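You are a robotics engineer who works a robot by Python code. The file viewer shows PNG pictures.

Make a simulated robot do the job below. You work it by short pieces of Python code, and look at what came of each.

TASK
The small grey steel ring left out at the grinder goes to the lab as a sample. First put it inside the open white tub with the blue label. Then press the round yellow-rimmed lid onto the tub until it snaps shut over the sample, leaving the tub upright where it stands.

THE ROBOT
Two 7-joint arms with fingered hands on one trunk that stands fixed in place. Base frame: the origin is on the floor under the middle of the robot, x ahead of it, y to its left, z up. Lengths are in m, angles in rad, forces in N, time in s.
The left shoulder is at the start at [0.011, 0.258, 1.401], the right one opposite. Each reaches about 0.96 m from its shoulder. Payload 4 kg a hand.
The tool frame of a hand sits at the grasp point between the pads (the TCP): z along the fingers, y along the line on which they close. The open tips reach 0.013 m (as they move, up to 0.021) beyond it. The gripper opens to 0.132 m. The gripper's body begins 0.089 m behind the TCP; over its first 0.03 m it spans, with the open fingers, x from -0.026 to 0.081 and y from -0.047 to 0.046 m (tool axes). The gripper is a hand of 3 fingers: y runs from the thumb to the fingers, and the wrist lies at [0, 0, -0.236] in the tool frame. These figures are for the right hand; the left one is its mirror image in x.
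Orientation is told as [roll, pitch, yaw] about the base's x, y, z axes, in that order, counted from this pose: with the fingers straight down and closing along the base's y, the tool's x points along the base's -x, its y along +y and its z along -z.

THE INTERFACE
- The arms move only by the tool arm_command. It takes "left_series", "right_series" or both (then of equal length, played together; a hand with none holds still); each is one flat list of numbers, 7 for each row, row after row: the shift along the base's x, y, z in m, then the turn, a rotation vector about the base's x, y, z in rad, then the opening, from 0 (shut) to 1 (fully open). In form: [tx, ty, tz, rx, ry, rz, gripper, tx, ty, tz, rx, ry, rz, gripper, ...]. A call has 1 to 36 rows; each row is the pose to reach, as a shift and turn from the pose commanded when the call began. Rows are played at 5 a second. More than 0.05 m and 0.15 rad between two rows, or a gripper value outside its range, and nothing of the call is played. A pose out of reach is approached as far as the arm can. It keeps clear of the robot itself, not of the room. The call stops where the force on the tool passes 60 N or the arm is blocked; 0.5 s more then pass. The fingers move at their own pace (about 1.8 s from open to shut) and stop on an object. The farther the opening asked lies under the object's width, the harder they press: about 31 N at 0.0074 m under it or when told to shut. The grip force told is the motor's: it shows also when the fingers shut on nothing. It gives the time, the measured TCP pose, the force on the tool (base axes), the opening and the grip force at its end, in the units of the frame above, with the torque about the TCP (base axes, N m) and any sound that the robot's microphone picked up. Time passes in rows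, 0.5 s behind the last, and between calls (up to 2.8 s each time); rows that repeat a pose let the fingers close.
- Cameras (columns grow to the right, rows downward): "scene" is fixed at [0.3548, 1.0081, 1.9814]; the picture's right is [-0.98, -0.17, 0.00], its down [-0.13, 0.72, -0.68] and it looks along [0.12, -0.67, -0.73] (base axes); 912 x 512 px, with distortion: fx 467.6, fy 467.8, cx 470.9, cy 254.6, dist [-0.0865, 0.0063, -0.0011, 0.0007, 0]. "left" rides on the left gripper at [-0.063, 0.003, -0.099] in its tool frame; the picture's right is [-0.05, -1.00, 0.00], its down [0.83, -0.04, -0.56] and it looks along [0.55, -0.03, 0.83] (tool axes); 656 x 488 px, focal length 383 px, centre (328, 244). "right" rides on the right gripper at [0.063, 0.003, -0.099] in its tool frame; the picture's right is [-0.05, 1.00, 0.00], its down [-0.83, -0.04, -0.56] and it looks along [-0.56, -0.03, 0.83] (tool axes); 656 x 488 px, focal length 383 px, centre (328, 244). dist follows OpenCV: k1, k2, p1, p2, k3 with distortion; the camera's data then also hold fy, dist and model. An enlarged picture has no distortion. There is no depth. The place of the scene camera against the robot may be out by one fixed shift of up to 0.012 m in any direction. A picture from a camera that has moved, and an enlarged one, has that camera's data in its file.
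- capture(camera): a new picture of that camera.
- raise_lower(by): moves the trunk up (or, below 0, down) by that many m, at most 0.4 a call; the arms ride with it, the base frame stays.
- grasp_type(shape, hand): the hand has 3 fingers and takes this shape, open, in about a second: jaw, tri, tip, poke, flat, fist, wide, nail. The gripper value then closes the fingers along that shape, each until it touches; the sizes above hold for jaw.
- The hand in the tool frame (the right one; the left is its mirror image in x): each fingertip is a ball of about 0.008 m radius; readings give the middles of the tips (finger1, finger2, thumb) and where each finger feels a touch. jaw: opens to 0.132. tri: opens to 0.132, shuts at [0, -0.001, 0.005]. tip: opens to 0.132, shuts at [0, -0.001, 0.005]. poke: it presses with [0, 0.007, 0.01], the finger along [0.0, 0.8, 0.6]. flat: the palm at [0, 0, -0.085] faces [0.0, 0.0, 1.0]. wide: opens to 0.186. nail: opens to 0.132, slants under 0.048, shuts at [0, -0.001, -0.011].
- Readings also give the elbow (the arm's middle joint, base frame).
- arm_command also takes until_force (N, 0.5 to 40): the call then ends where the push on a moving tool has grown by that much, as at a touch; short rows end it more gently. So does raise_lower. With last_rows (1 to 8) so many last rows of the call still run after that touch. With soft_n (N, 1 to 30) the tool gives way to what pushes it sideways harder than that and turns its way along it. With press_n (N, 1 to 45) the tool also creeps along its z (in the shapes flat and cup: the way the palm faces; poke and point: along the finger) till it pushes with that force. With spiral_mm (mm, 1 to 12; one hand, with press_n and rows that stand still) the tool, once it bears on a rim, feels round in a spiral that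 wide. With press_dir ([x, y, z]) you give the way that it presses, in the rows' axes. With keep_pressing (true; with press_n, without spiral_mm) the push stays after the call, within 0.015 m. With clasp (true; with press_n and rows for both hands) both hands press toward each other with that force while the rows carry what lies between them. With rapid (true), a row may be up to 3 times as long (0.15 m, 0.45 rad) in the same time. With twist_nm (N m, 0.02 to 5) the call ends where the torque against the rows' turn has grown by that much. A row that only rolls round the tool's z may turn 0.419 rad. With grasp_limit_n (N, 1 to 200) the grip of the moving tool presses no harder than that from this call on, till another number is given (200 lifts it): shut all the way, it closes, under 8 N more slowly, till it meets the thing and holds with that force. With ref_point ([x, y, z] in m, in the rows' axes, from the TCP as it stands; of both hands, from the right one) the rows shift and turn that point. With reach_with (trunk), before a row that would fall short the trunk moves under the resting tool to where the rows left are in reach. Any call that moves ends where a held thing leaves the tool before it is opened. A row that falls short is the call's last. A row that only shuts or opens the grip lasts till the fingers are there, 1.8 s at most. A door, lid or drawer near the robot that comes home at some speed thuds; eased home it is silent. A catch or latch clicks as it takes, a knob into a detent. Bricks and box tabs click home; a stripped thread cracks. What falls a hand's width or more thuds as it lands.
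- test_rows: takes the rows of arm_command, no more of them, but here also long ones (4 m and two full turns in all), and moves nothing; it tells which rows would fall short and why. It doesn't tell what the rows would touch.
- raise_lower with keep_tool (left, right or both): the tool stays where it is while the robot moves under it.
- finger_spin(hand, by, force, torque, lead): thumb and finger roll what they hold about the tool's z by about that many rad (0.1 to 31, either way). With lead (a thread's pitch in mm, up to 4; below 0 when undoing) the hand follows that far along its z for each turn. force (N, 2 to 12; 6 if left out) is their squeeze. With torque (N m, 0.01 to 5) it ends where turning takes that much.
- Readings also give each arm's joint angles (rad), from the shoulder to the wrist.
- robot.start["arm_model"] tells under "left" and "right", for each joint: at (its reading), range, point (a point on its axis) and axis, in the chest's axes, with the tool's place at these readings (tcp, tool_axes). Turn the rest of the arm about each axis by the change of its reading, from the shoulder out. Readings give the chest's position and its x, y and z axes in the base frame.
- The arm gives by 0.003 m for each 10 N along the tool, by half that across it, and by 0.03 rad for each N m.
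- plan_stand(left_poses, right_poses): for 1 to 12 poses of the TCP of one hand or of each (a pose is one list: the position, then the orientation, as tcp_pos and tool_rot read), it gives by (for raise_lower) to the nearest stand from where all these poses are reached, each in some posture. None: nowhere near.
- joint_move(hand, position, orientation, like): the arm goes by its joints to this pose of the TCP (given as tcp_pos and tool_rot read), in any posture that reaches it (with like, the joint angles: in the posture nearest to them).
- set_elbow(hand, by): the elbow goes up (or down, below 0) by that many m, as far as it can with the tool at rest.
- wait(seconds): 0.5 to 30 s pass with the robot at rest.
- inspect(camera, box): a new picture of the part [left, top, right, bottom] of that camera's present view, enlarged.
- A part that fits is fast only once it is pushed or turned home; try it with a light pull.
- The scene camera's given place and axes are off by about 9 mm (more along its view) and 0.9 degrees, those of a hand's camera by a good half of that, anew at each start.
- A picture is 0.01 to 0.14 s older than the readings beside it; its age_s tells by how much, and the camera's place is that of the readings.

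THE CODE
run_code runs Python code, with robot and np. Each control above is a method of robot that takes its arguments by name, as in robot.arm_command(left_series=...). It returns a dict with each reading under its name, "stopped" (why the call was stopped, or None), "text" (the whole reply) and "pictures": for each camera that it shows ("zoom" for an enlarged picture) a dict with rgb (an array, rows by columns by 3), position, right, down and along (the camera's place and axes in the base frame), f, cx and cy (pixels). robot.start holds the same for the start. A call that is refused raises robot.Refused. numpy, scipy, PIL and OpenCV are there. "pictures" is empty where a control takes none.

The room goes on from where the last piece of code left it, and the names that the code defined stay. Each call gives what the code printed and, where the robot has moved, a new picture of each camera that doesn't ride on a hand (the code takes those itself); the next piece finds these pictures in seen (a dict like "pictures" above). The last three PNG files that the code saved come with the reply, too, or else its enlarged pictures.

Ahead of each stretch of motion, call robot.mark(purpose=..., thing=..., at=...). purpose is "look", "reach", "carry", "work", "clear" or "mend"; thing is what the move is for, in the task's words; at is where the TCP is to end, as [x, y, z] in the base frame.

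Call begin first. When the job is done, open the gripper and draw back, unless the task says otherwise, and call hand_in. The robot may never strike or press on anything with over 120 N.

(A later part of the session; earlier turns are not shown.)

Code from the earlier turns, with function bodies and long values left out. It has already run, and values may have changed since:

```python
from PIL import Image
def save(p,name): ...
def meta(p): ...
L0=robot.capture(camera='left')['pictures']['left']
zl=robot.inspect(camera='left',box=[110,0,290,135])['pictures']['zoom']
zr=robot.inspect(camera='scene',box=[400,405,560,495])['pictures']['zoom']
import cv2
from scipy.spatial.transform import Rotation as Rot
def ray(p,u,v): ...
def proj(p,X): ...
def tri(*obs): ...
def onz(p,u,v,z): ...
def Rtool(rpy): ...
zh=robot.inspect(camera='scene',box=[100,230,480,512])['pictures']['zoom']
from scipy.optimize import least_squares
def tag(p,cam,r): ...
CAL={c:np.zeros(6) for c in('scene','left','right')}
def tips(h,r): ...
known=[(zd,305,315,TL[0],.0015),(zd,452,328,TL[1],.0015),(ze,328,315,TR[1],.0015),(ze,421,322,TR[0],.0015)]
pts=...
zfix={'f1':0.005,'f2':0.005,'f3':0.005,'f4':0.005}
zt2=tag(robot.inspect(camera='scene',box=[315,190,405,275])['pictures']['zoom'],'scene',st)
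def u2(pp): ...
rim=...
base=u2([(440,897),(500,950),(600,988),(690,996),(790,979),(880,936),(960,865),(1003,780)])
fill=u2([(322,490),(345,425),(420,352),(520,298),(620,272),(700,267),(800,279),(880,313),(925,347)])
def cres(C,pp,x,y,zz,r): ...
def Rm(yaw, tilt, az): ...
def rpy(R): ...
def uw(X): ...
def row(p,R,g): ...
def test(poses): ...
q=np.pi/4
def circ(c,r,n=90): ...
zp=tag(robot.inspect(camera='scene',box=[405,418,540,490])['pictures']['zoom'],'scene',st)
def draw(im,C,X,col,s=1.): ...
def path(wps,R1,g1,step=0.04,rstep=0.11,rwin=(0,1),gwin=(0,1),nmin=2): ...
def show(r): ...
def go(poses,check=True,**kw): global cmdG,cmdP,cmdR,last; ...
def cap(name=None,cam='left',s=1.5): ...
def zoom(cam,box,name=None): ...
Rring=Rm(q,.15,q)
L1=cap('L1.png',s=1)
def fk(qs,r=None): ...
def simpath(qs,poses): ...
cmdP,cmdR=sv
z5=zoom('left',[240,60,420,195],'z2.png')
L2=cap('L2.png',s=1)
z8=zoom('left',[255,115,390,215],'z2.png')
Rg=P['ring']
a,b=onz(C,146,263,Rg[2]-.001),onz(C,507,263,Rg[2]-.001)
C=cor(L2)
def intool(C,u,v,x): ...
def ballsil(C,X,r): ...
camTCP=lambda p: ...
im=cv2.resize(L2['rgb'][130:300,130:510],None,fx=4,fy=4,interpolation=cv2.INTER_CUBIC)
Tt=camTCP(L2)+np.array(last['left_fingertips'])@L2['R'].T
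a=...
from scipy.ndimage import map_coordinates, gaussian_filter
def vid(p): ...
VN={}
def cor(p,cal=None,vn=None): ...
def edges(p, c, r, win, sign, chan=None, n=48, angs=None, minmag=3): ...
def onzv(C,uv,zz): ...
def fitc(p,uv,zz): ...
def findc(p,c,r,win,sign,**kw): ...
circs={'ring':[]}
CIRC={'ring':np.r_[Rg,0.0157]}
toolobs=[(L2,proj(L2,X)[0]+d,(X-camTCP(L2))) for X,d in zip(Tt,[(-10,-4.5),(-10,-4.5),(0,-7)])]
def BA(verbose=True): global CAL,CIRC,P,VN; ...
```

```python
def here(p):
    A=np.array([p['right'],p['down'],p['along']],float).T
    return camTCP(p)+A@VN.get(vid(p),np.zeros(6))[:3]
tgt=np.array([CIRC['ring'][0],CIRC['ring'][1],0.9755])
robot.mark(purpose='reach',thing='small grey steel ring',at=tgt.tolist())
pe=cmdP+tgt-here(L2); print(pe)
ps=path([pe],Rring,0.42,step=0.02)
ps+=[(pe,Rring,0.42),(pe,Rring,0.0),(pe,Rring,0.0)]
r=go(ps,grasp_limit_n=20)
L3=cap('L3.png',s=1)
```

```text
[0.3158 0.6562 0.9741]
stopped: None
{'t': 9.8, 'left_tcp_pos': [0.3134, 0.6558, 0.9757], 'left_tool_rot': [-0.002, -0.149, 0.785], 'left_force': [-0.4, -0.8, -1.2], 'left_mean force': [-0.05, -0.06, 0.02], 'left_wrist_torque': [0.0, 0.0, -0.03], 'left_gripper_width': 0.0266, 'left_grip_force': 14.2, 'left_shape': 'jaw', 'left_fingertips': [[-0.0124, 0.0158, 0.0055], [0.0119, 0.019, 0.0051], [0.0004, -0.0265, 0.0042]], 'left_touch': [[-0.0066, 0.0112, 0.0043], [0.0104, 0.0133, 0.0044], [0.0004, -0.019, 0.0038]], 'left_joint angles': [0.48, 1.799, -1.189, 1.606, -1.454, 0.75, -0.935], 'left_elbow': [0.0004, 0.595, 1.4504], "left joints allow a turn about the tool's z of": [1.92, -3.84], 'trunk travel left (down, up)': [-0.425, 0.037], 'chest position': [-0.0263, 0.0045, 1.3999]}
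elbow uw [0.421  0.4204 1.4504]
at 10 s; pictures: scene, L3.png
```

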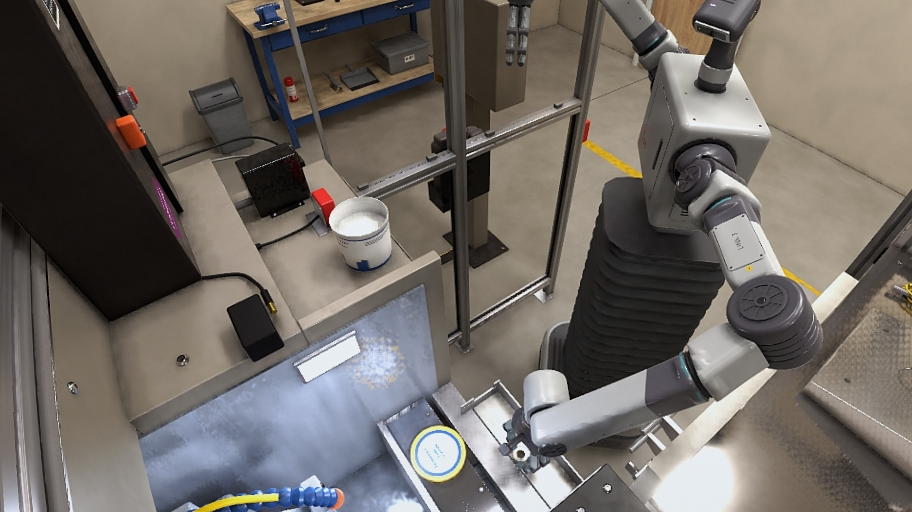

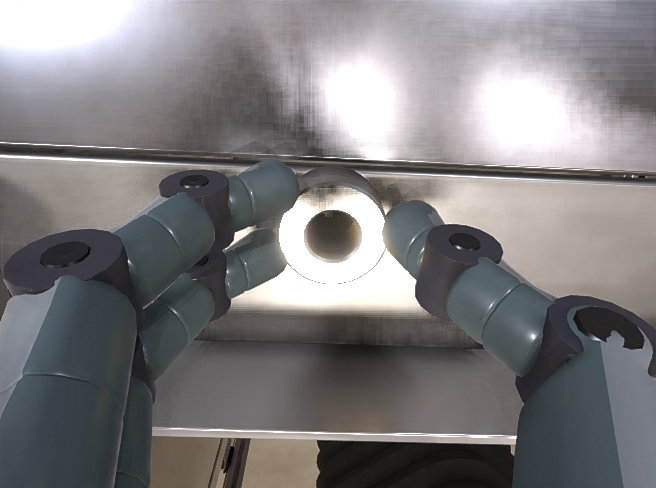

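```python
print(camTCP(L3))
s=least_squares(lambda x: cres(cor(zt2),rim,x[0],x[1],x[2],x[3])+cres(cor(zt2),base,x[0],x[1],1.2755,x[4])+cres(cor(zt2),fill,x[0],x[1],x[5],x[3]-0.002),[.68,.4,1.39,.055,.05,1.35]); tub=s.x; print(tub)
Rtub=Rm(.23,.2,.23)
def xy(u,w,zz): return np.array([(u-w)/2**.5,(u+w)/2**.5,zz])
ps=path([cmdP+[0,0,0.16],xy(.66,.2,1.36),xy(.66,.06,1.48),xy(.72,-.1,1.47),[tub[0]-.002,tub[1]+.002,1.44]],Rtub,0.0,rwin=(0.15,0.95))
for (p,_,_),(qq,Pj) in list(zip(ps,simpath(last['left_joint angles'],ps)))[::3]: print(uw(p),uw(Pj[3]),qq)
print(len(ps),test(ps)['text'])
```

```text
[0.3121 0.6558 0.9737]
[0.6681 0.41   1.3806 0.0547 0.0492 1.3429]
[0.6873 0.2407 0.977 ] [0.424  0.4221 1.4451] [ 0.4828  1.7873 -1.1787  1.5916 -1.4553  0.766  -0.9384]
[0.6869 0.2401 1.0212] [0.4105 0.4287 1.4698] [ 0.5122  1.8698 -1.1464  1.6525 -1.4169  0.8272 -0.9519]
[0.6836 0.2343 1.118 ] [0.3784 0.4391 1.5119] [ 0.5814  2.0211 -1.0502  1.746  -1.3304  0.9842 -1.0014]
[0.6751 0.2155 1.2354] [0.3472 0.4454 1.541 ] [ 0.6493  2.1342 -0.8684  1.7852 -1.2313  1.2078 -1.1132]
[0.6649 0.1755 1.3471] [0.3485 0.4355 1.5571] [ 0.5929  2.1464 -0.5532  1.7288 -1.154   1.4466 -1.1589]
[0.6652 0.0969 1.4347] [0.3796 0.3845 1.5946] [ 0.2405  2.182  -0.0927  1.5709 -1.0381  1.5641 -1.1726]
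[ 0.6911 -0.0136  1.4669] [0.4115 0.2875 1.6363] [-0.1848  2.3643  0.1964  1.3285 -0.858   1.5104 -1.2518]
[ 0.731  -0.1158  1.4588] [0.4431 0.1838 1.631 ] [-0.5336  2.5432  0.3351  1.0122 -0.7172  1.4777 -1.3806]
[ 0.7571 -0.1697  1.4436] [0.4589 0.1193 1.6048] [-0.7424  2.6554  0.3782  0.758  -0.6349  1.4968 -1.4574]
27 every row is in reach
left fingertips at the last pose, as now bent (base frame): [[0.673, 0.428, 1.439], [0.649, 0.425, 1.434], [0.671, 0.384, 1.437]]
at 10 s; pictures: scene
```

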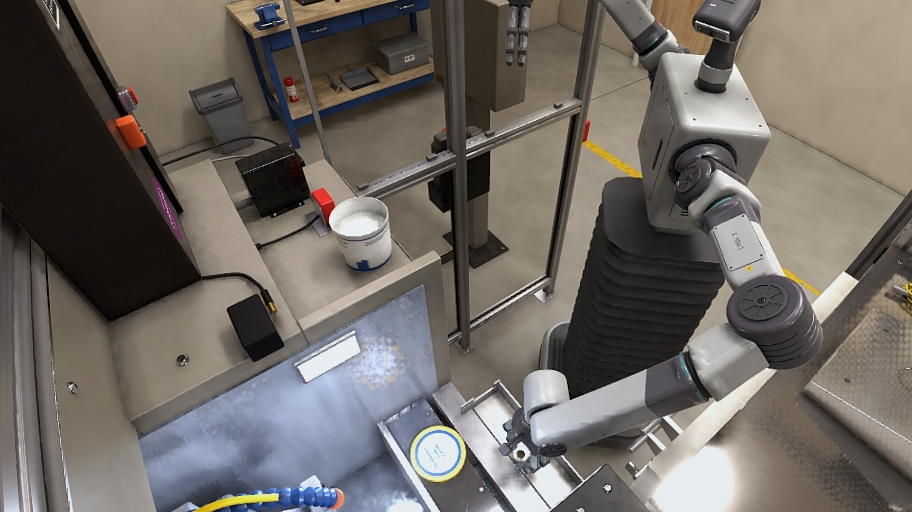

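```python
robot.mark(purpose='carry',thing='small grey steel ring',at=[float(tub[0]),float(tub[1]),1.362])
r=go(ps)
L4=cap('L4.png',s=1.5)
```

```text
stopped: None
{'t': 16.3, 'left_tcp_pos': [0.6652, 0.4083, 1.4417], 'left_tool_rot': [0.0, -0.197, 0.23], 'left_force': [-0.1, 1.0, -1.3], 'left_wrist_torque': [0.03, -0.04, 0.0], 'left_gripper_width': 0.0264, 'left_grip_force': 19.5, 'left_shape': 'jaw', 'left_fingertips': [[-0.012, 0.0145, 0.0053], [0.0126, 0.0178, 0.0046], [0.0009, -0.0247, 0.0039]], 'left_touch': [[-0.0081, 0.0113, 0.0042], [0.0097, 0.0126, 0.0047], [-0.0006, -0.0196, 0.0047]], 'left_joint angles': [-0.904, 2.552, 0.904, 0.686, -1.079, 1.632, -1.367], 'left_elbow': [0.256, 0.4253, 1.5677], "left joints allow a turn about the tool's z of": [1.571, -4.363], 'trunk travel left (down, up)': [-0.425, 0.037], 'chest position': [-0.0246, 0.0027, 1.4009]}
elbow uw [0.4818 0.1197 1.5677]
at 16 s; pictures: scene, L4.png
```

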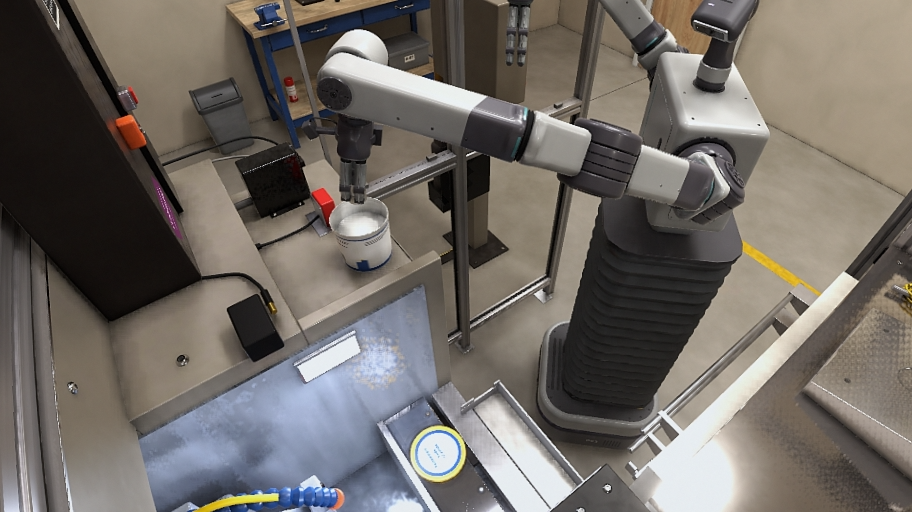

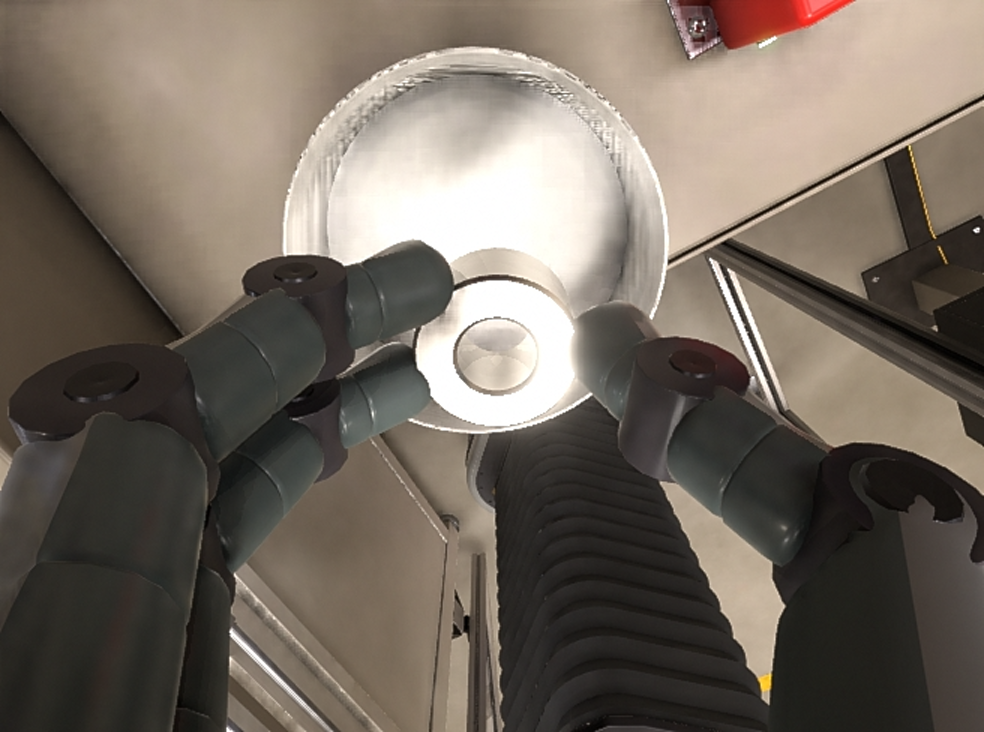

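```python
zB=zoom('left',[130,15,510,300])
zC=zoom('scene',[310,150,410,240],'z3.png')
def overlay(p,uvs,name,s=1.5,gam=1):
    im=cv2.resize(p['rgb'],None,fx=s,fy=s,interpolation=cv2.INTER_CUBIC); im=(255*(im/255.)**gam).astype(np.uint8)
    for uv,col in zip(uvs,[(255,0,0),(0,200,0),(0,80,255),(255,0,255)]):
        for a in (np.array(uv)+.5)*s-.5: cv2.circle(im,(int(round(a[0])),int(round(a[1]))),2,col,-1)
    Image.fromarray(im).save(name)
def visible(p,c,r,boxes,n=90):
    A=np.linspace(0,2*np.pi,n,endpoint=False); uv=proj(cor(p),np.c_[c[0]+r*np.cos(A),c[1]+r*np.sin(A),np.full(n,c[2])])
    return A[[not any(b[0]<u<b[2] and b[1]<v<b[3] for b in boxes) for u,v in uv]]
angs=np.radians(np.r_[np.arange(-85,95,4),np.arange(168,205,3)])+.23
uvB=findc(zB,tub[:3],tub[3],0.005,-1,angs=angs)
uvS=findc(zt2,tub[:3],tub[3],0.002,-1,n=72)
overlay(zB,[uvB,proj(cor(zB),circ(tub[:3],tub[3],40))],'z2.png')
overlay(zt2,[uvS],'z4.png')
print(proj(cor(zC),tips('left',last)),camTCP(L4))
```

```text
circle [0.6665 0.4124 0.0563] n 51 57 sd 4e-05
circle [0.6681 0.4099 0.0547] n 70 72 sd 6e-05
[[380.2963 269.2086]
 [460.4893 282.4449]
 [435.7801 190.5159]] [0.6644 0.4091 1.4414]
at 16 s; pictures: z3.png, z2.png, z4.png
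```

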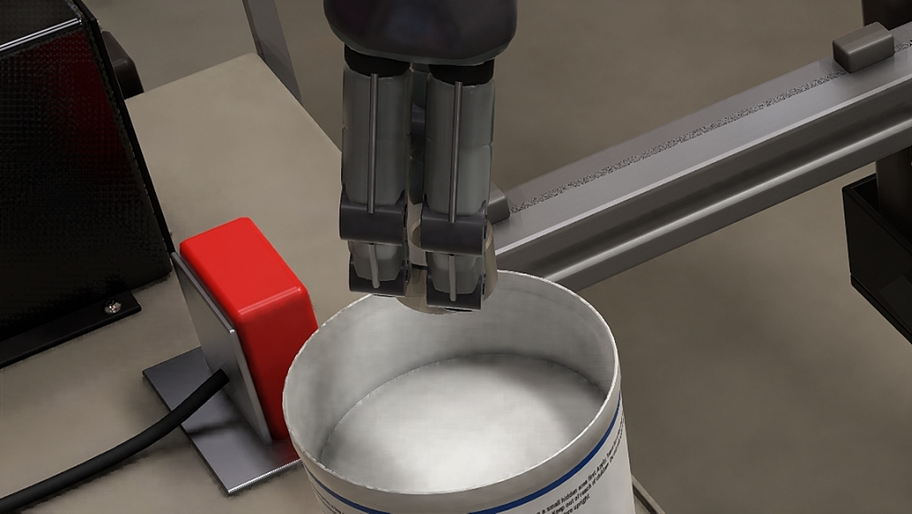

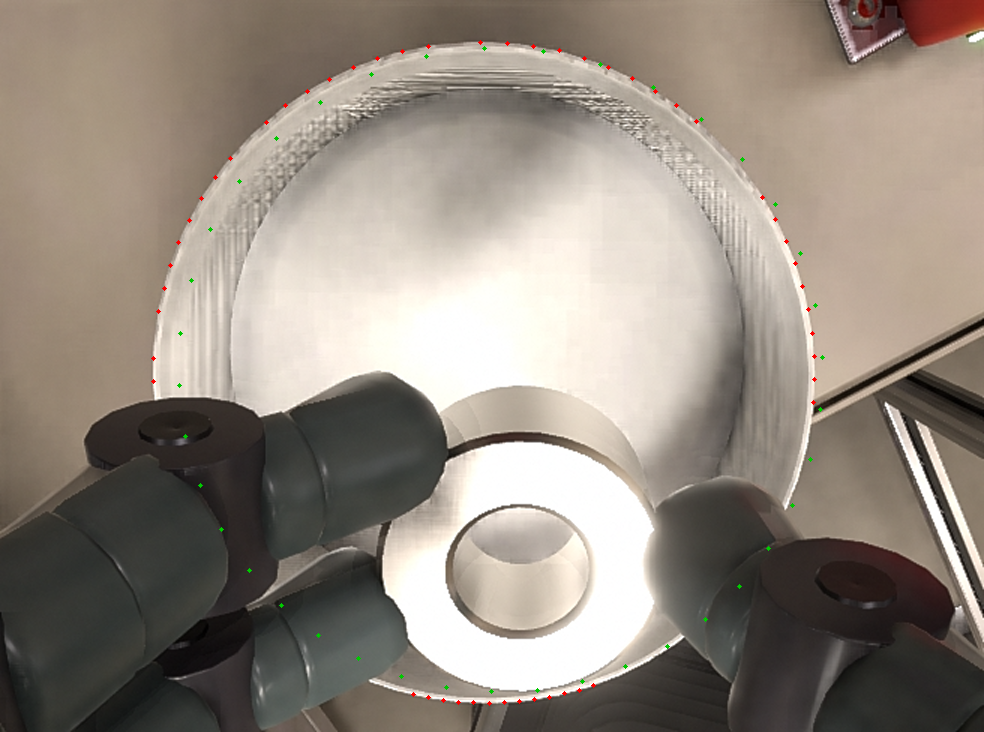

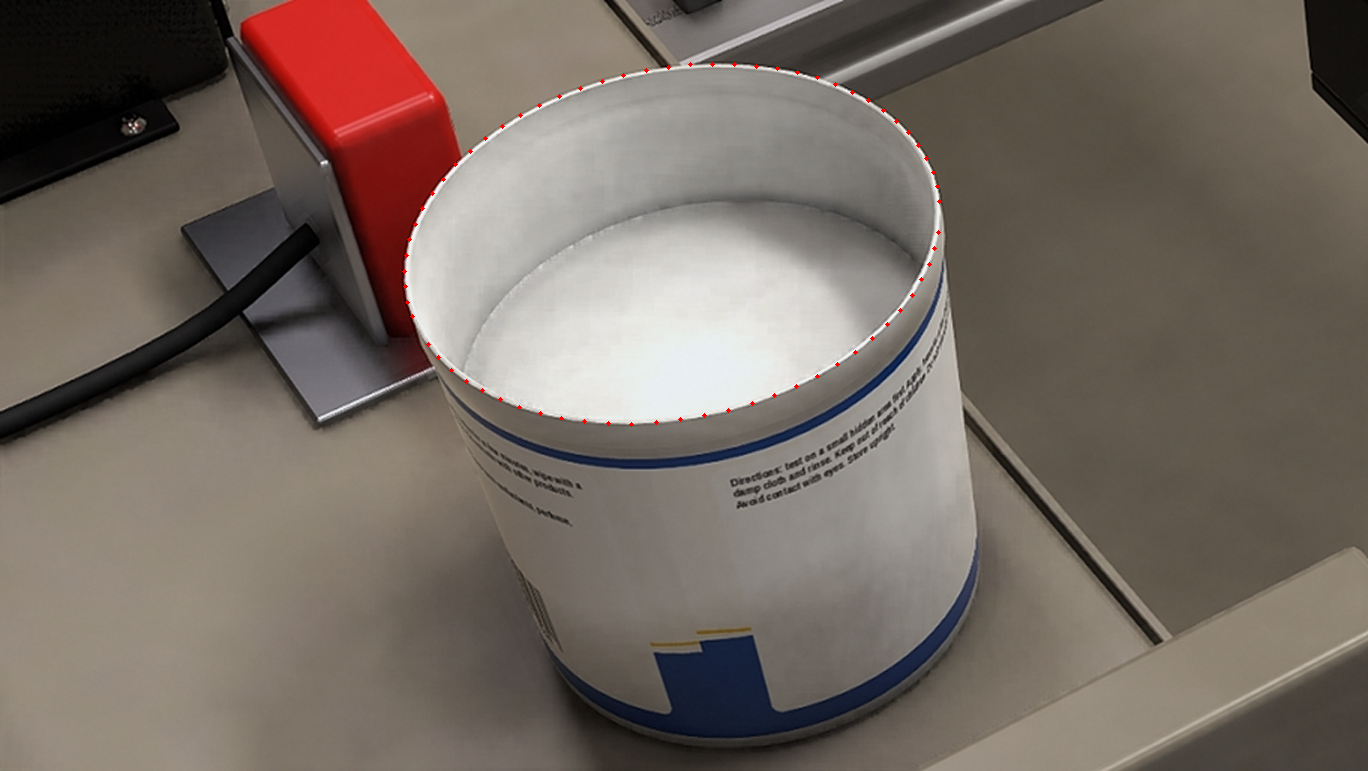

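```python
circs['tub']=[(zB,uvB),(zt2,uvS)]; CIRC['tub']=np.r_[tub[:4]]
BA()
T_=CIRC['tub']
s=least_squares(lambda x: cres(cor(zt2),base,T_[0],T_[1],x[0],x[1])+cres(cor(zt2),fill,T_[0],T_[1],x[2],x[3]),[1.277,.05,1.345,.052]); print(s.x,s.fun.std())
print(here(L4),cmdP)
```

```text
cost 14.391475066835723 {'scene': array([ 0.0037,  0.0084,  0.0094, -0.009 ,  0.0014,  0.0144]), 'left': array([ 0.0012,  0.0004,  0.0055, -0.0052, -0.0003,  0.0001]), 'right': array([-0.0005,  0.0002, -0.0021,  0.0043, -0.0017,  0.0016])}
views [[-0.2, -1.1, -0.3, 0.4, -0.1, -0.0], [0.3, 0.6, 0.6, -0.6, 0.3, 0.1], [-0.2, 0.1, -0.4, -0.1, -0.3, -0.1], [-0.2, 0.0, 0.5, 0.0, -0.1, -0.0], [-0.1, 0.0, -0.1, 0.3, -0.1, 0.1]]
known [[-1.4, 0.7], [0.4, 1.2], [0.0, 0.3], [0.7, -0.4], [-0.1, -0.6], [0.4, 0.5], [0.6, 1.0]]
trayc [0.3774 0.5018 0.997 ] [0.0013 0.0014 0.0033] [[-0.0, -0.6], [1.2, 0.0]]
s1 [0.8691 0.2895 1.2794] [0.0025 0.003  0.0029] [[-0.0, 0.1], [0.1, 0.1]]
s2 [0.9123 0.3319 1.2794] [0.0027 0.003  0.0031] [[-0.0, 0.1], [0.1, 0.1]]
ring [0.3138 0.6519 0.9753 0.0087] [0.0012 0.0012 0.0023 0.0001] [[-0.36, 0.19], [0.13, 0.04], [0.08, 0.03], [-0.01, 0.01]]
tub [0.6669 0.4128 1.3833 0.0545] [0.001  0.0011 0.0012 0.0002] [[0.0, 0.04], [-0.04, 0.06]]
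[1.2786 0.0491 1.3467 0.0516] 0.00033251550051047657
[0.6641 0.4092 1.441 ] [0.6661 0.412  1.44  ]
at 16 s; pictures: none, as the robot has not moved
```

```python
off=np.array([0.0015,0.002,0.0])   # commanded minus measured
p1=np.array([T_[0]+.001,T_[1],1.378])+off
Rset=Rm(.23,.17,.23)
r=go(path([p1],Rset,0.0,step=0.02))
L5=cap('L5.png',s=1)
if r and not r['stopped']:
    r=go([(p1-[0,0,0.003*i],Rset,0.0) for i in range(1,8)],until_force=2.0)
    L6=cap('L6.png',s=1)
```

```text
stopped: None
{'t': 18.1, 'left_tcp_pos': [0.668, 0.4122, 1.3803], 'left_tool_rot': [-0.001, -0.171, 0.231], 'left_force': [0.4, 0.3, -1.7], 'left_wrist_torque': [-0.02, -0.01, 0.03], 'left_gripper_width': 0.0264, 'left_grip_force': 20.1, 'left_shape': 'jaw', 'left_fingertips': [[-0.012, 0.0145, 0.0053], [0.0126, 0.0178, 0.0046], [0.0009, -0.0247, 0.0039]], 'left_touch': [[-0.008, 0.0107, 0.0038], [0.0099, 0.0139, 0.0049], [0.0, -0.0189, 0.004]], 'left_joint angles': [-0.953, 2.501, 0.873, 0.78, -1.07, 1.546, -1.335], 'left_elbow': [0.2569, 0.4407, 1.5514], "left joints allow a turn about the tool's z of": [1.571, -4.363], 'trunk travel left (down, up)': [-0.425, 0.037], 'chest position': [-0.0247, 0.0026, 1.4009]}
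elbow uw [0.4933 0.13   1.5514]
stopped: stopped in row 7 (left hand): the force on the tool changed by as much as was asked; the commanded pose now lies on the row's line, as far along as the tool got
{'t': 20.4, 'left_tcp_pos': [0.6691, 0.4127, 1.3589], 'left_tool_rot': [0.001, -0.171, 0.231], 'left_force': [0.7, -1.3, 0.2], 'left_wrist_torque': [0.02, 0.0, -0.03], 'left_gripper_width': 0.0259, 'left_grip_force': 19.7, 'left_shape': 'jaw', 'left_fingertips': [[-0.012, 0.0145, 0.0053], [0.0126, 0.0178, 0.0046], [0.0009, -0.0247, 0.0039]], 'left_touch': [[-0.0073, 0.0112, 0.0044], [0.0093, 0.0131, 0.0049], [-0.0001, -0.0193, 0.0033]], 'left_joint angles': [-0.963, 2.48, 0.86, 0.831, -1.073, 1.504, -1.314], 'left_elbow': [0.2566, 0.4501, 1.5426], "left joints allow a turn about the tool's z of": [1.571, -4.363], 'trunk travel left (down, up)': [-0.426, 0.036], 'chest position': [-0.0246, 0.0026, 1.4009], 'stopped in row 7 (left hand)': "the force on the tool changed by as much as was asked; the commanded pose now lies on the row's line, as far along as the tool got"}
elbow uw [0.4997 0.1368 1.5426]
at 20 s; pictures: scene, L5.png, L6.png
```

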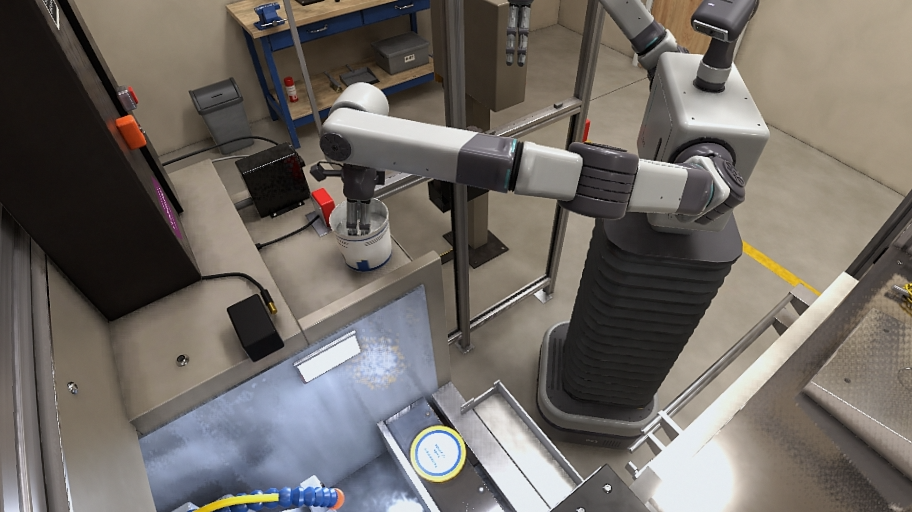

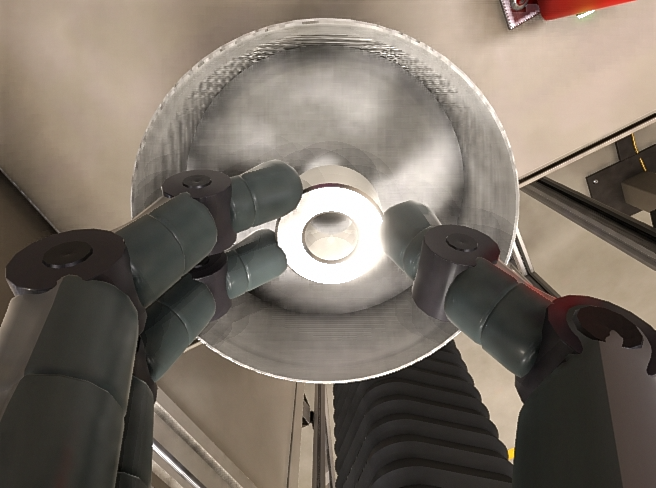

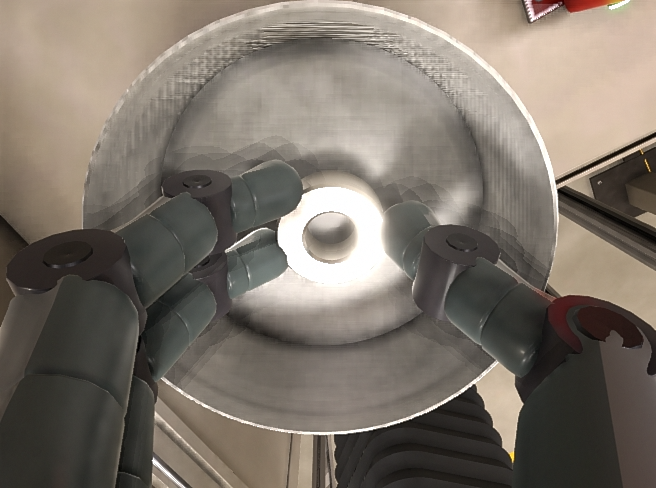

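```python
zD=zoom('scene',[315,190,405,275]); 
overlay(zD,[uvS],'z3.png')
angs=np.radians(np.r_[np.arange(-100,85,4),np.arange(145,225,4)])+.23
uv5=findc(L5,T_[:3],T_[3],0.004,-1,angs=angs)
uv6=findc(L6,T_[:3],T_[3],0.004,-1,angs=angs)
C=cor(L6); C['T']=here(L6); print(C['T'])
for nm,u,v,x in(('f knuckle outer',162,187,-.021),('f knuckle',197,181,-.022),('f mid',66,254,-.023),('th knuckle',460,242,-.01),('th outer',503,248,-.009),('th mid',610,326,-.011)):
    a=intool(C,u,v,x); X=C['T']+C['R']@a; print(nm,a,X[2],np.linalg.norm(X[:2]-T_[:2]))
print((T_[:3]-C['T'])@C['R'])
overlay(L6,[uv6],'z2.png')
```

```text
circle [0.6666 0.4109 0.0542] n 56 62 sd 5e-05
circle [0.6683 0.412  0.0538] n 45 53 sd 5e-05
[0.668  0.4113 1.3587]
f knuckle outer [-0.021   0.0365 -0.0175] 1.379564624313194 0.039400203550526716
f knuckle [-0.022   0.0292 -0.0157] 1.3779958724695163 0.03384719817131779
f mid [-0.023   0.0408 -0.0461] 1.4080904339841767 0.042000537658465745
th knuckle [-0.01   -0.0326 -0.0177] 1.3778482594195258 0.0351975611425159
th outer [-0.009  -0.0433 -0.018 ] 1.3779858515996046 0.045548150737160516
th mid [-0.011  -0.052  -0.0453] 1.4051419590025191 0.053907869256973
[-0.0035  0.0017 -0.0244]
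at 20 s; pictures: z3.png, z2.png
```

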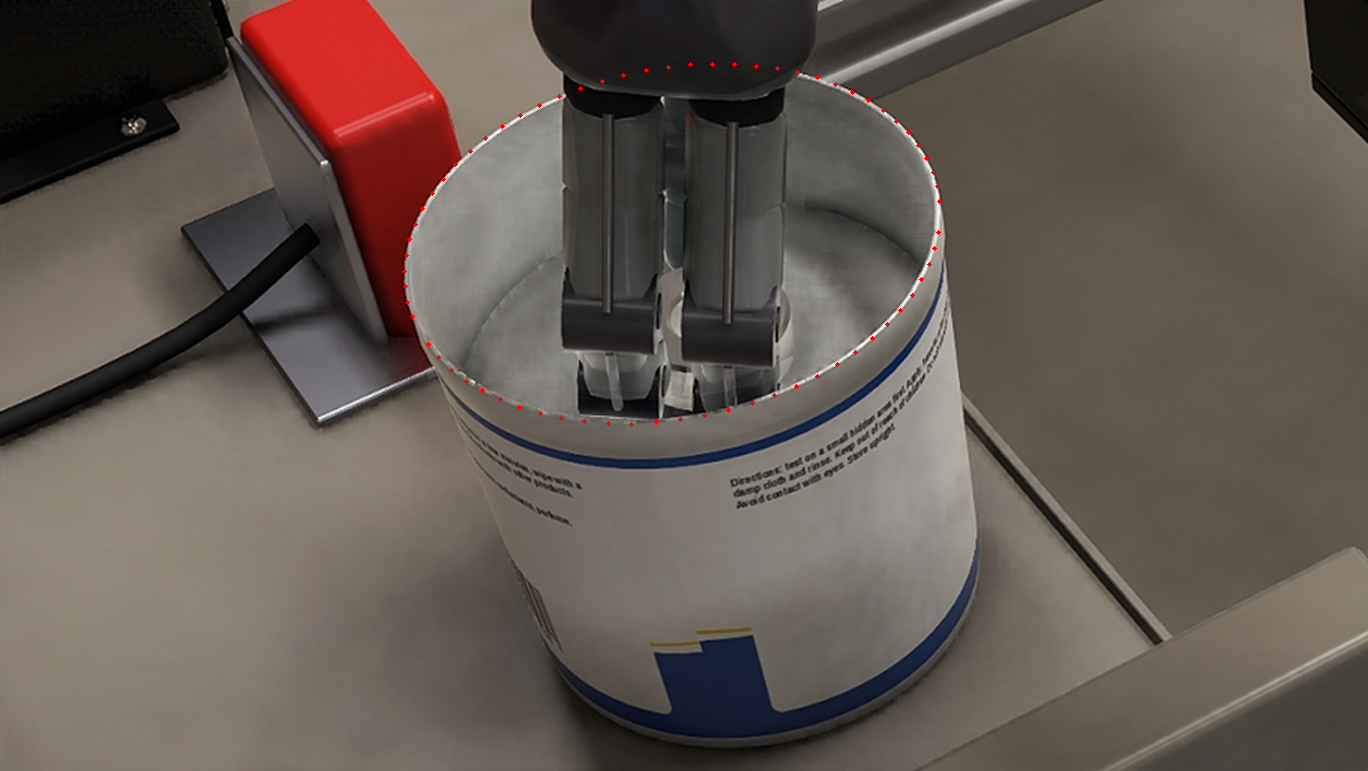

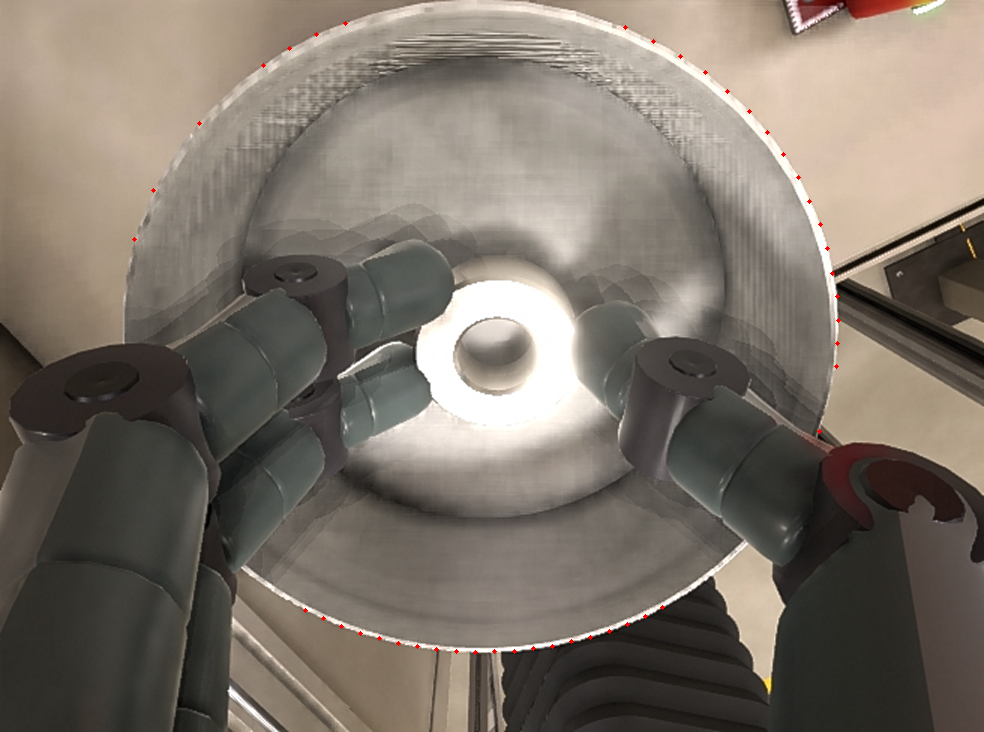

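```python
circs['tub']+= [(L5,uv5),(L6,uv6)]
BA(); T_=CIRC['tub']
Ch=cor(zh)
for nm,(u,v) in (('nozzle',(570,462)),('nozzle bracket',(520,422)),('rail end',(630,326)),('rail',(745,514)),('lamp',(600,170))):
    print(nm,[uw(onz(Ch,u,v,zz)).round(3).tolist() for zz in(0.98,1.1,1.2,1.3,1.5)])
uvL=findc(zp,[.486,.685,.98],.0575,0.005,-1,chan=[1,0,-1],n=72)
uvLb=findc(zp,[.486,.685,.98],.0485,0.004,+1,chan=[1,0,-1],n=72)
overlay(zp,[uvL,uvLb],'z2.png')
```

```text
cost 17.079354492235748 {'scene': array([ 0.0036,  0.0083,  0.0095, -0.009 ,  0.0016,  0.0147]), 'left': array([ 0.0012,  0.0003,  0.0054, -0.0056, -0.0001,  0.0002]), 'right': array([-0.0005,  0.0002, -0.0021,  0.0044, -0.0018,  0.0017])}
views [[-0.1, -0.9, -0.3, 0.4, -0.0, -0.0], [0.4, 0.7, 0.6, -0.6, 0.3, 0.1], [-0.3, 0.0, -0.4, 0.0, -0.4, -0.1], [0.7, -0.1, 1.0, 0.1, 0.3, 0.1], [-0.8, -0.9, -0.4, 0.2, -0.3, -0.0], [-0.2, 0.7, -0.1, -0.2, -0.0, 0.0], [-0.1, 0.0, -0.1, 0.3, -0.1, 0.1]]
known [[-1.4, 0.8], [0.3, 1.3], [-0.2, 0.3], [0.5, -0.4], [-0.0, -0.5], [0.5, 0.6], [0.6, 1.1]]
trayc [0.3774 0.5018 0.9972] [0.0013 0.0014 0.0032] [[-0.0, -0.6], [1.2, 0.0]]
s1 [0.8689 0.2893 1.2795] [0.0024 0.0029 0.0029] [[-0.0, 0.1], [0.1, 0.1]]
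s2 [0.9121 0.3317 1.2794] [0.0027 0.003  0.0031] [[-0.0, 0.1], [0.1, 0.1]]
ring [0.3138 0.6518 0.9755 0.0087] [0.0011 0.0011 0.0022 0.0001] [[-0.36, 0.19], [0.13, 0.04], [0.08, 0.03], [-0.01, 0.01]]
tub [0.6672 0.4119 1.3827 0.0546] [0.0008 0.0009 0.001  0.0002] [[0.01, 0.04], [-0.06, 0.06], [-0.0, 0.05], [-0.0, 0.05]]
nozzle [[1.027, 0.108, 0.98], [1.019, 0.151, 1.1], [1.012, 0.187, 1.2], [1.005, 0.223, 1.3], [0.992, 0.295, 1.5]]
nozzle bracket [[1.057, 0.033, 0.98], [1.045, 0.085, 1.1], [1.036, 0.129, 1.2], [1.026, 0.172, 1.3], [1.006, 0.259, 1.5]]
rail end [[0.895, 0.006, 0.98], [0.903, 0.061, 1.1], [0.91, 0.108, 1.2], [0.916, 0.154, 1.3], [0.929, 0.247, 1.5]]
rail [[0.891, 0.271, 0.98], [0.899, 0.294, 1.1], [0.906, 0.314, 1.2], [0.914, 0.333, 1.3], [0.928, 0.372, 1.5]]
lamp [[0.819, -0.235, 0.98], [0.836, -0.15, 1.1], [0.851, -0.079, 1.2], [0.865, -0.009, 1.3], [0.893, 0.133, 1.5]]
circle [0.4851 0.6839 0.0559] n 54 54 sd 0.00124
circle [0.4871 0.6862 0.048 ] n 50 50 sd 0.00093
at 20 s; pictures: z2.png
```

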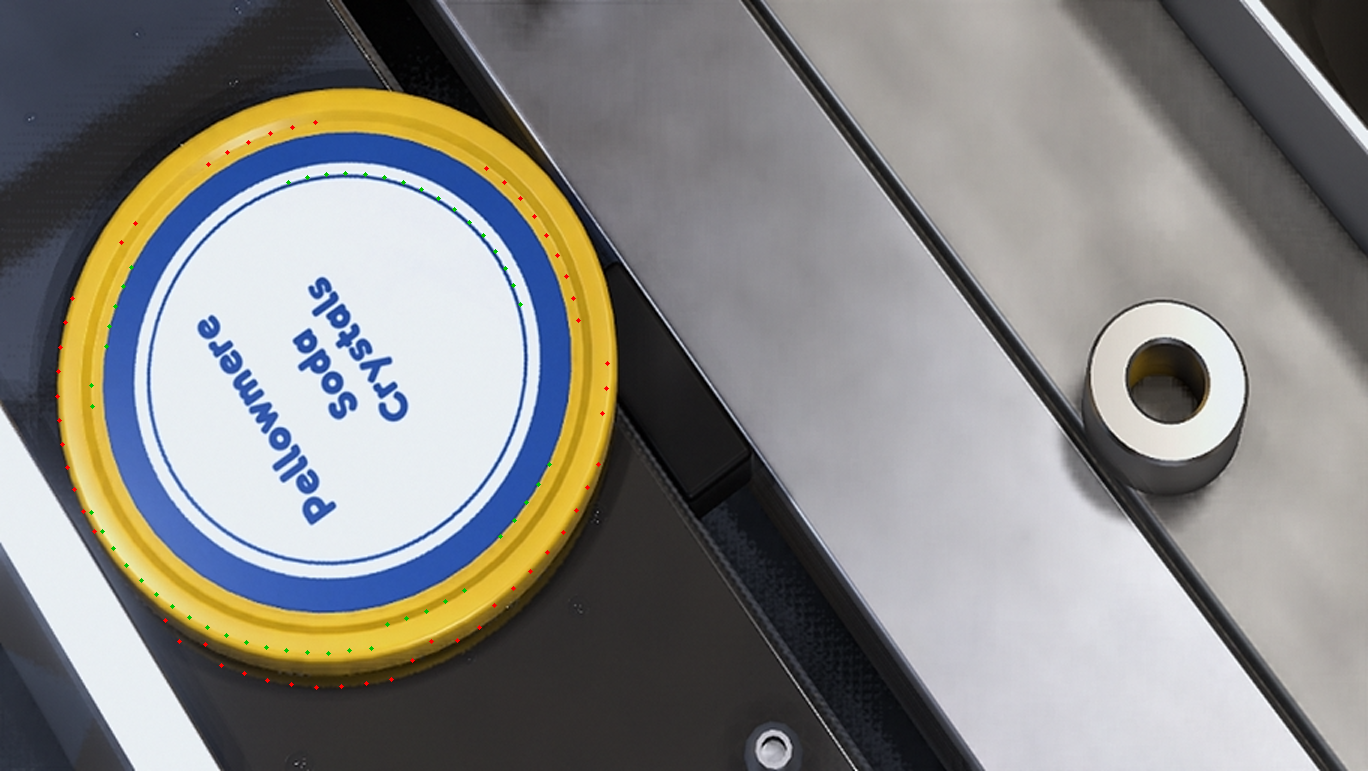

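```python
pu=cmdP+[-0.012,0.002,0.075]
robot.mark(purpose='clear',thing='small grey steel ring',at=pu.tolist())
p0=cmdP.copy(); R0_=cmdR
ps=[(p0,R0_,0.295),(p0,R0_,0.295)]
cmdG=0.295
ps+=path([p0+[0,0,0.04],pu],Rm(.23,.18,.23),0.295,step=0.02)
r=go(ps)
L7=cap('L7.png',s=1)
zE=zoom('scene',[315,190,405,275]); overlay(zE,[uvS],'z3.png',s=1)
```

```text
stopped: None
{'t': 23.5, 'left_tcp_pos': [0.6561, 0.4151, 1.4331], 'left_tool_rot': [-0.002, -0.179, 0.233], 'left_force': [-0.2, 0.6, -0.5], 'left_wrist_torque': [0.01, 0.01, -0.01], 'left_gripper_width': 0.0391, 'left_grip_force': 0.0, 'left_shape': 'jaw', 'left_fingertips': [[-0.0121, 0.0271, 0.005], [0.0112, 0.0274, 0.005], [-0.0003, -0.0288, 0.0038]], 'left_joint angles': [-0.88, 2.529, 0.846, 0.731, -1.04, 1.623, -1.363], 'left_elbow': [0.2502, 0.4333, 1.5709], "left joints allow a turn about the tool's z of": [1.571, -4.363], 'trunk travel left (down, up)': [-0.426, 0.036], 'chest position': [-0.0251, 0.0028, 1.4009]}
elbow uw [0.4833 0.1295 1.5709]
at 24 s; pictures: scene, L7.png, z3.png
```

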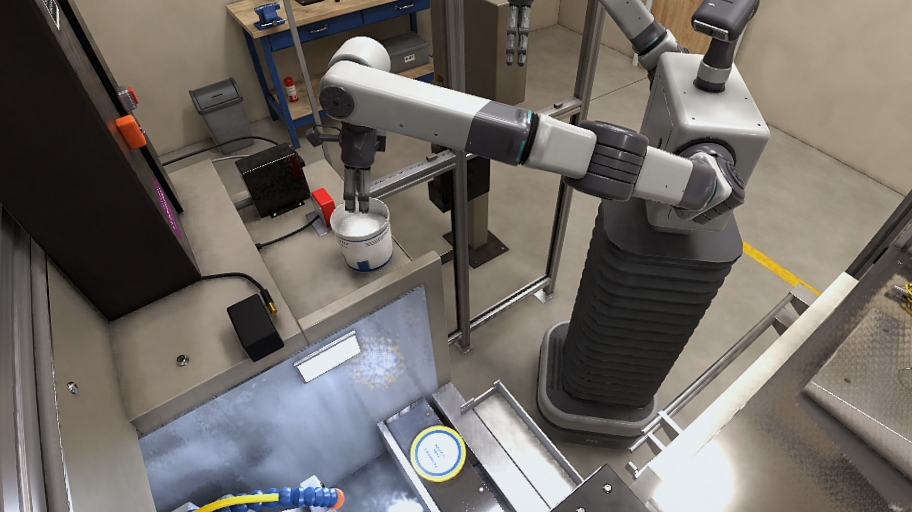

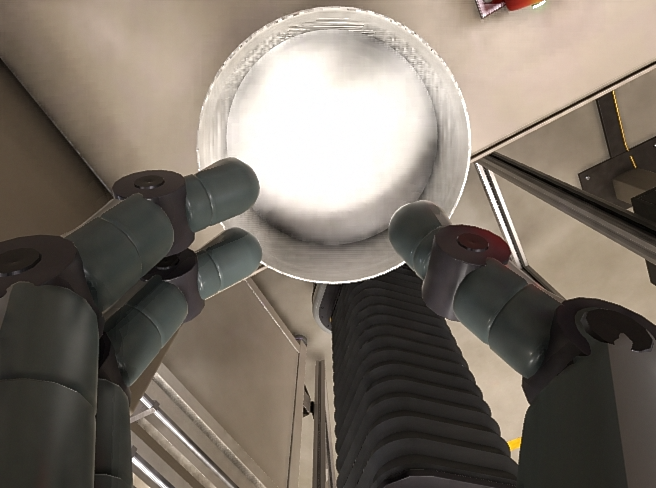

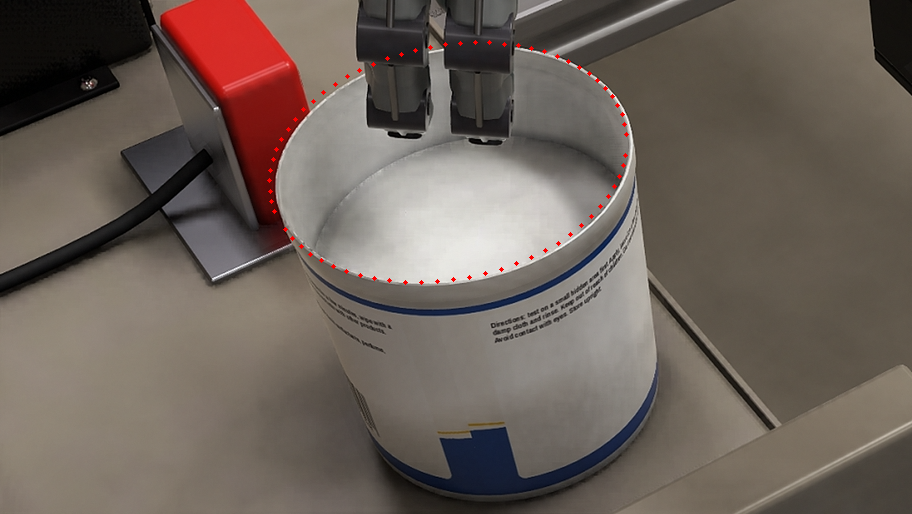

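```python
print(last['text'])
zF=zoom('left',[190,0,480,290],'z2.png')
zG=zoom('left',[280,90,400,200],'z3.png')
zH=zoom('scene',[250,170,470,330],'z4.png')
```

```text
t: 23.5
left_tcp_pos: [0.6561, 0.4151, 1.4331]
left_tool_rot: [-0.002, -0.179, 0.233]
left_force: [-0.2, 0.6, -0.5]
left_wrist_torque: [0.01, 0.01, -0.01]
left_gripper_width: 0.0391
left_grip_force: 0.0
left_shape: jaw
left_fingertips: [[-0.0121, 0.0271, 0.005], [0.0112, 0.0274, 0.005], [-0.0003, -0.0288, 0.0038]]
left_joint angles: [-0.88, 2.529, 0.846, 0.731, -1.04, 1.623, -1.363]
left_elbow: [0.2502, 0.4333, 1.5709]
right_tcp_pos: [0.4151, 0.0296, 1.5586]
right_tool_rot: [-0.002, 0.001, 0.0]
right_force: [-0.5, 0.1, 0.1]
right_wrist_torque: [0.0, 0.01, 0.02]
right_gripper_width: 0.1318
right_grip_force: 0.0
right_shape: jaw
right_fingertips: [[0.0118, 0.0742, 0.0052], [-0.0114, 0.0746, 0.0055], [-0.0005, -0.0752, 0.0047]]
right_joint angles: [2.314, 0.169, -1.396, 1.339, 2.265, -1.967, -0.19]
right_elbow: [0.2559, -0.286, 1.6343]
left joints allow a turn about the tool's z of: [1.571, -4.363]
trunk travel left (down, up): [-0.426, 0.036]
chest position: [-0.0251, 0.0028, 1.4009]
chest axes: [[1.0, 0.0, -0.0072], [0.0, 1.0, -0.0016], [0.0072, 0.0016, 1.0]]
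at 24 s; pictures: z2.png, z3.png, z4.png
```

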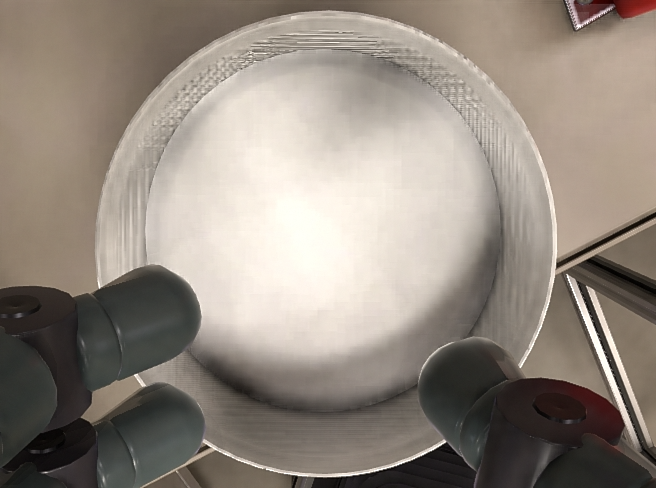

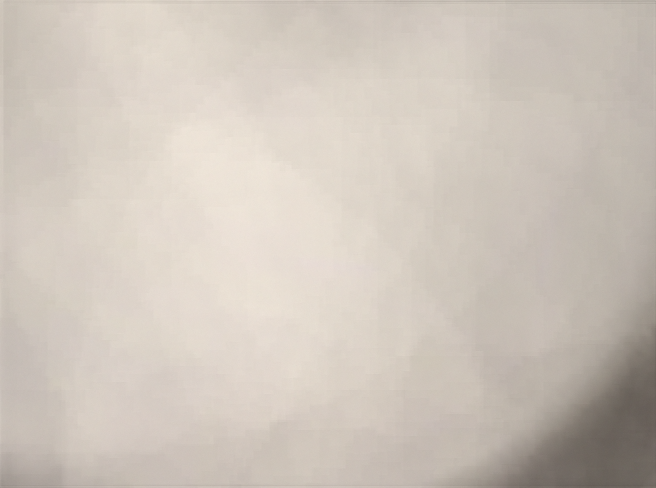

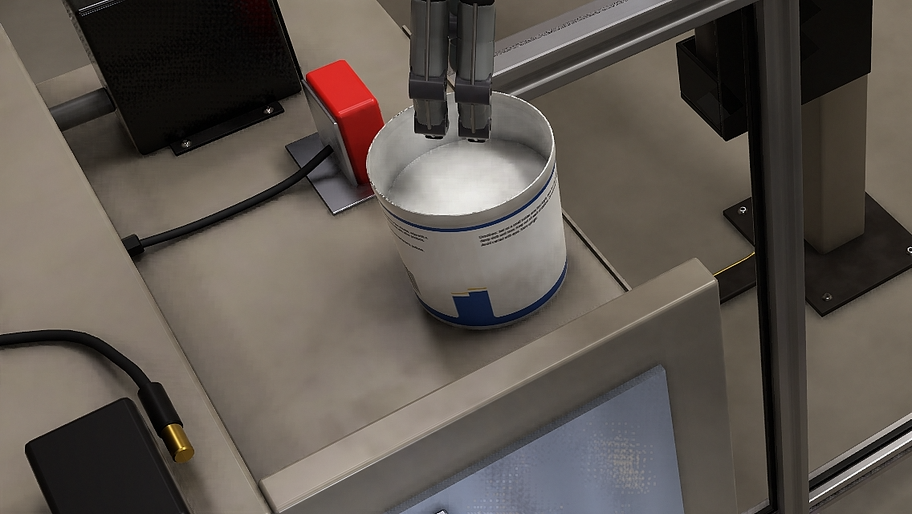

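```python
angs=np.radians(np.r_[np.arange(-110,85,4),np.arange(150,215,4)])+.23
uvF=findc(zF,T_[:3],T_[3],0.005,-1,angs=angs)
Rlid=Rm(q,.1,q)
lid=np.array([0.4855,0.6805,0.98])
ps=path([xy(.73,-.06,1.47),xy(.74,.12,1.44),xy(.81,.14,1.28),[lid[0]+.001,lid[1]+.002,1.11]],Rlid,1.0,rwin=(0.15,0.85),gwin=(0.1,0.8))
for (p,_,_),(qq,Pj) in list(zip(ps,simpath(last['left_joint angles'],ps)))[::3]: print(uw(p),uw(Pj[3]),uw(Pj[5]))
robot.mark(purpose='reach',thing='round yellow-rimmed lid',at=[0.4855,0.6805,0.982])
r=go(ps)
L8=cap('L8.png',s=1.5)
```

```text
circle [0.664  0.4125 0.0548] n 57 61 sd 5e-05
[ 0.757  -0.1678  1.4351] [0.4854 0.1286 1.5687] [ 0.721  -0.1454  1.6675]
[ 0.7457 -0.1118  1.4488] [0.4832 0.1902 1.5776] [ 0.7097 -0.0894  1.6813]
[0.7393 0.0008 1.448 ] [0.4728 0.285  1.5595] [0.7048 0.0178 1.6812]
[0.7628 0.0963 1.3889] [0.4673 0.3449 1.5073] [0.7314 0.1067 1.6229]
[0.7977 0.1319 1.2836] [0.4719 0.356  1.47  ] [0.7704 0.136  1.5183]
[0.8192 0.1385 1.1723] [0.4844 0.3406 1.455 ] [0.7956 0.1385 1.4074]
[0.8262 0.1386 1.1139] [0.4937 0.3261 1.4462] [0.8026 0.1386 1.349 ]
stopped: None
{'t': 27.9, 'left_tcp_pos': [0.4841, 0.6829, 1.1118], 'left_tool_rot': [0.002, -0.1, 0.784], 'left_force': [0.1, 0.4, 0.2], 'left_wrist_torque': [0.0, 0.01, 0.0], 'left_gripper_width': 0.1322, 'left_grip_force': 0.0, 'left_shape': 'jaw', 'left_fingertips': [[-0.0116, 0.0738, 0.0055], [0.0117, 0.0738, 0.0044], [0.0006, -0.0752, 0.0043]], 'left_joint angles': [-0.881, 1.852, 0.49, 1.114, -1.269, 1.197, -1.096], 'left_elbow': [0.1147, 0.5801, 1.4446], "left joints allow a turn about the tool's z of": [1.92, -4.189], 'trunk travel left (down, up)': [-0.426, 0.036], 'chest position': [-0.0246, 0.0034, 1.3999]}
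elbow uw [0.4913 0.3291 1.4446]
at 28 s; pictures: scene, L8.png
```

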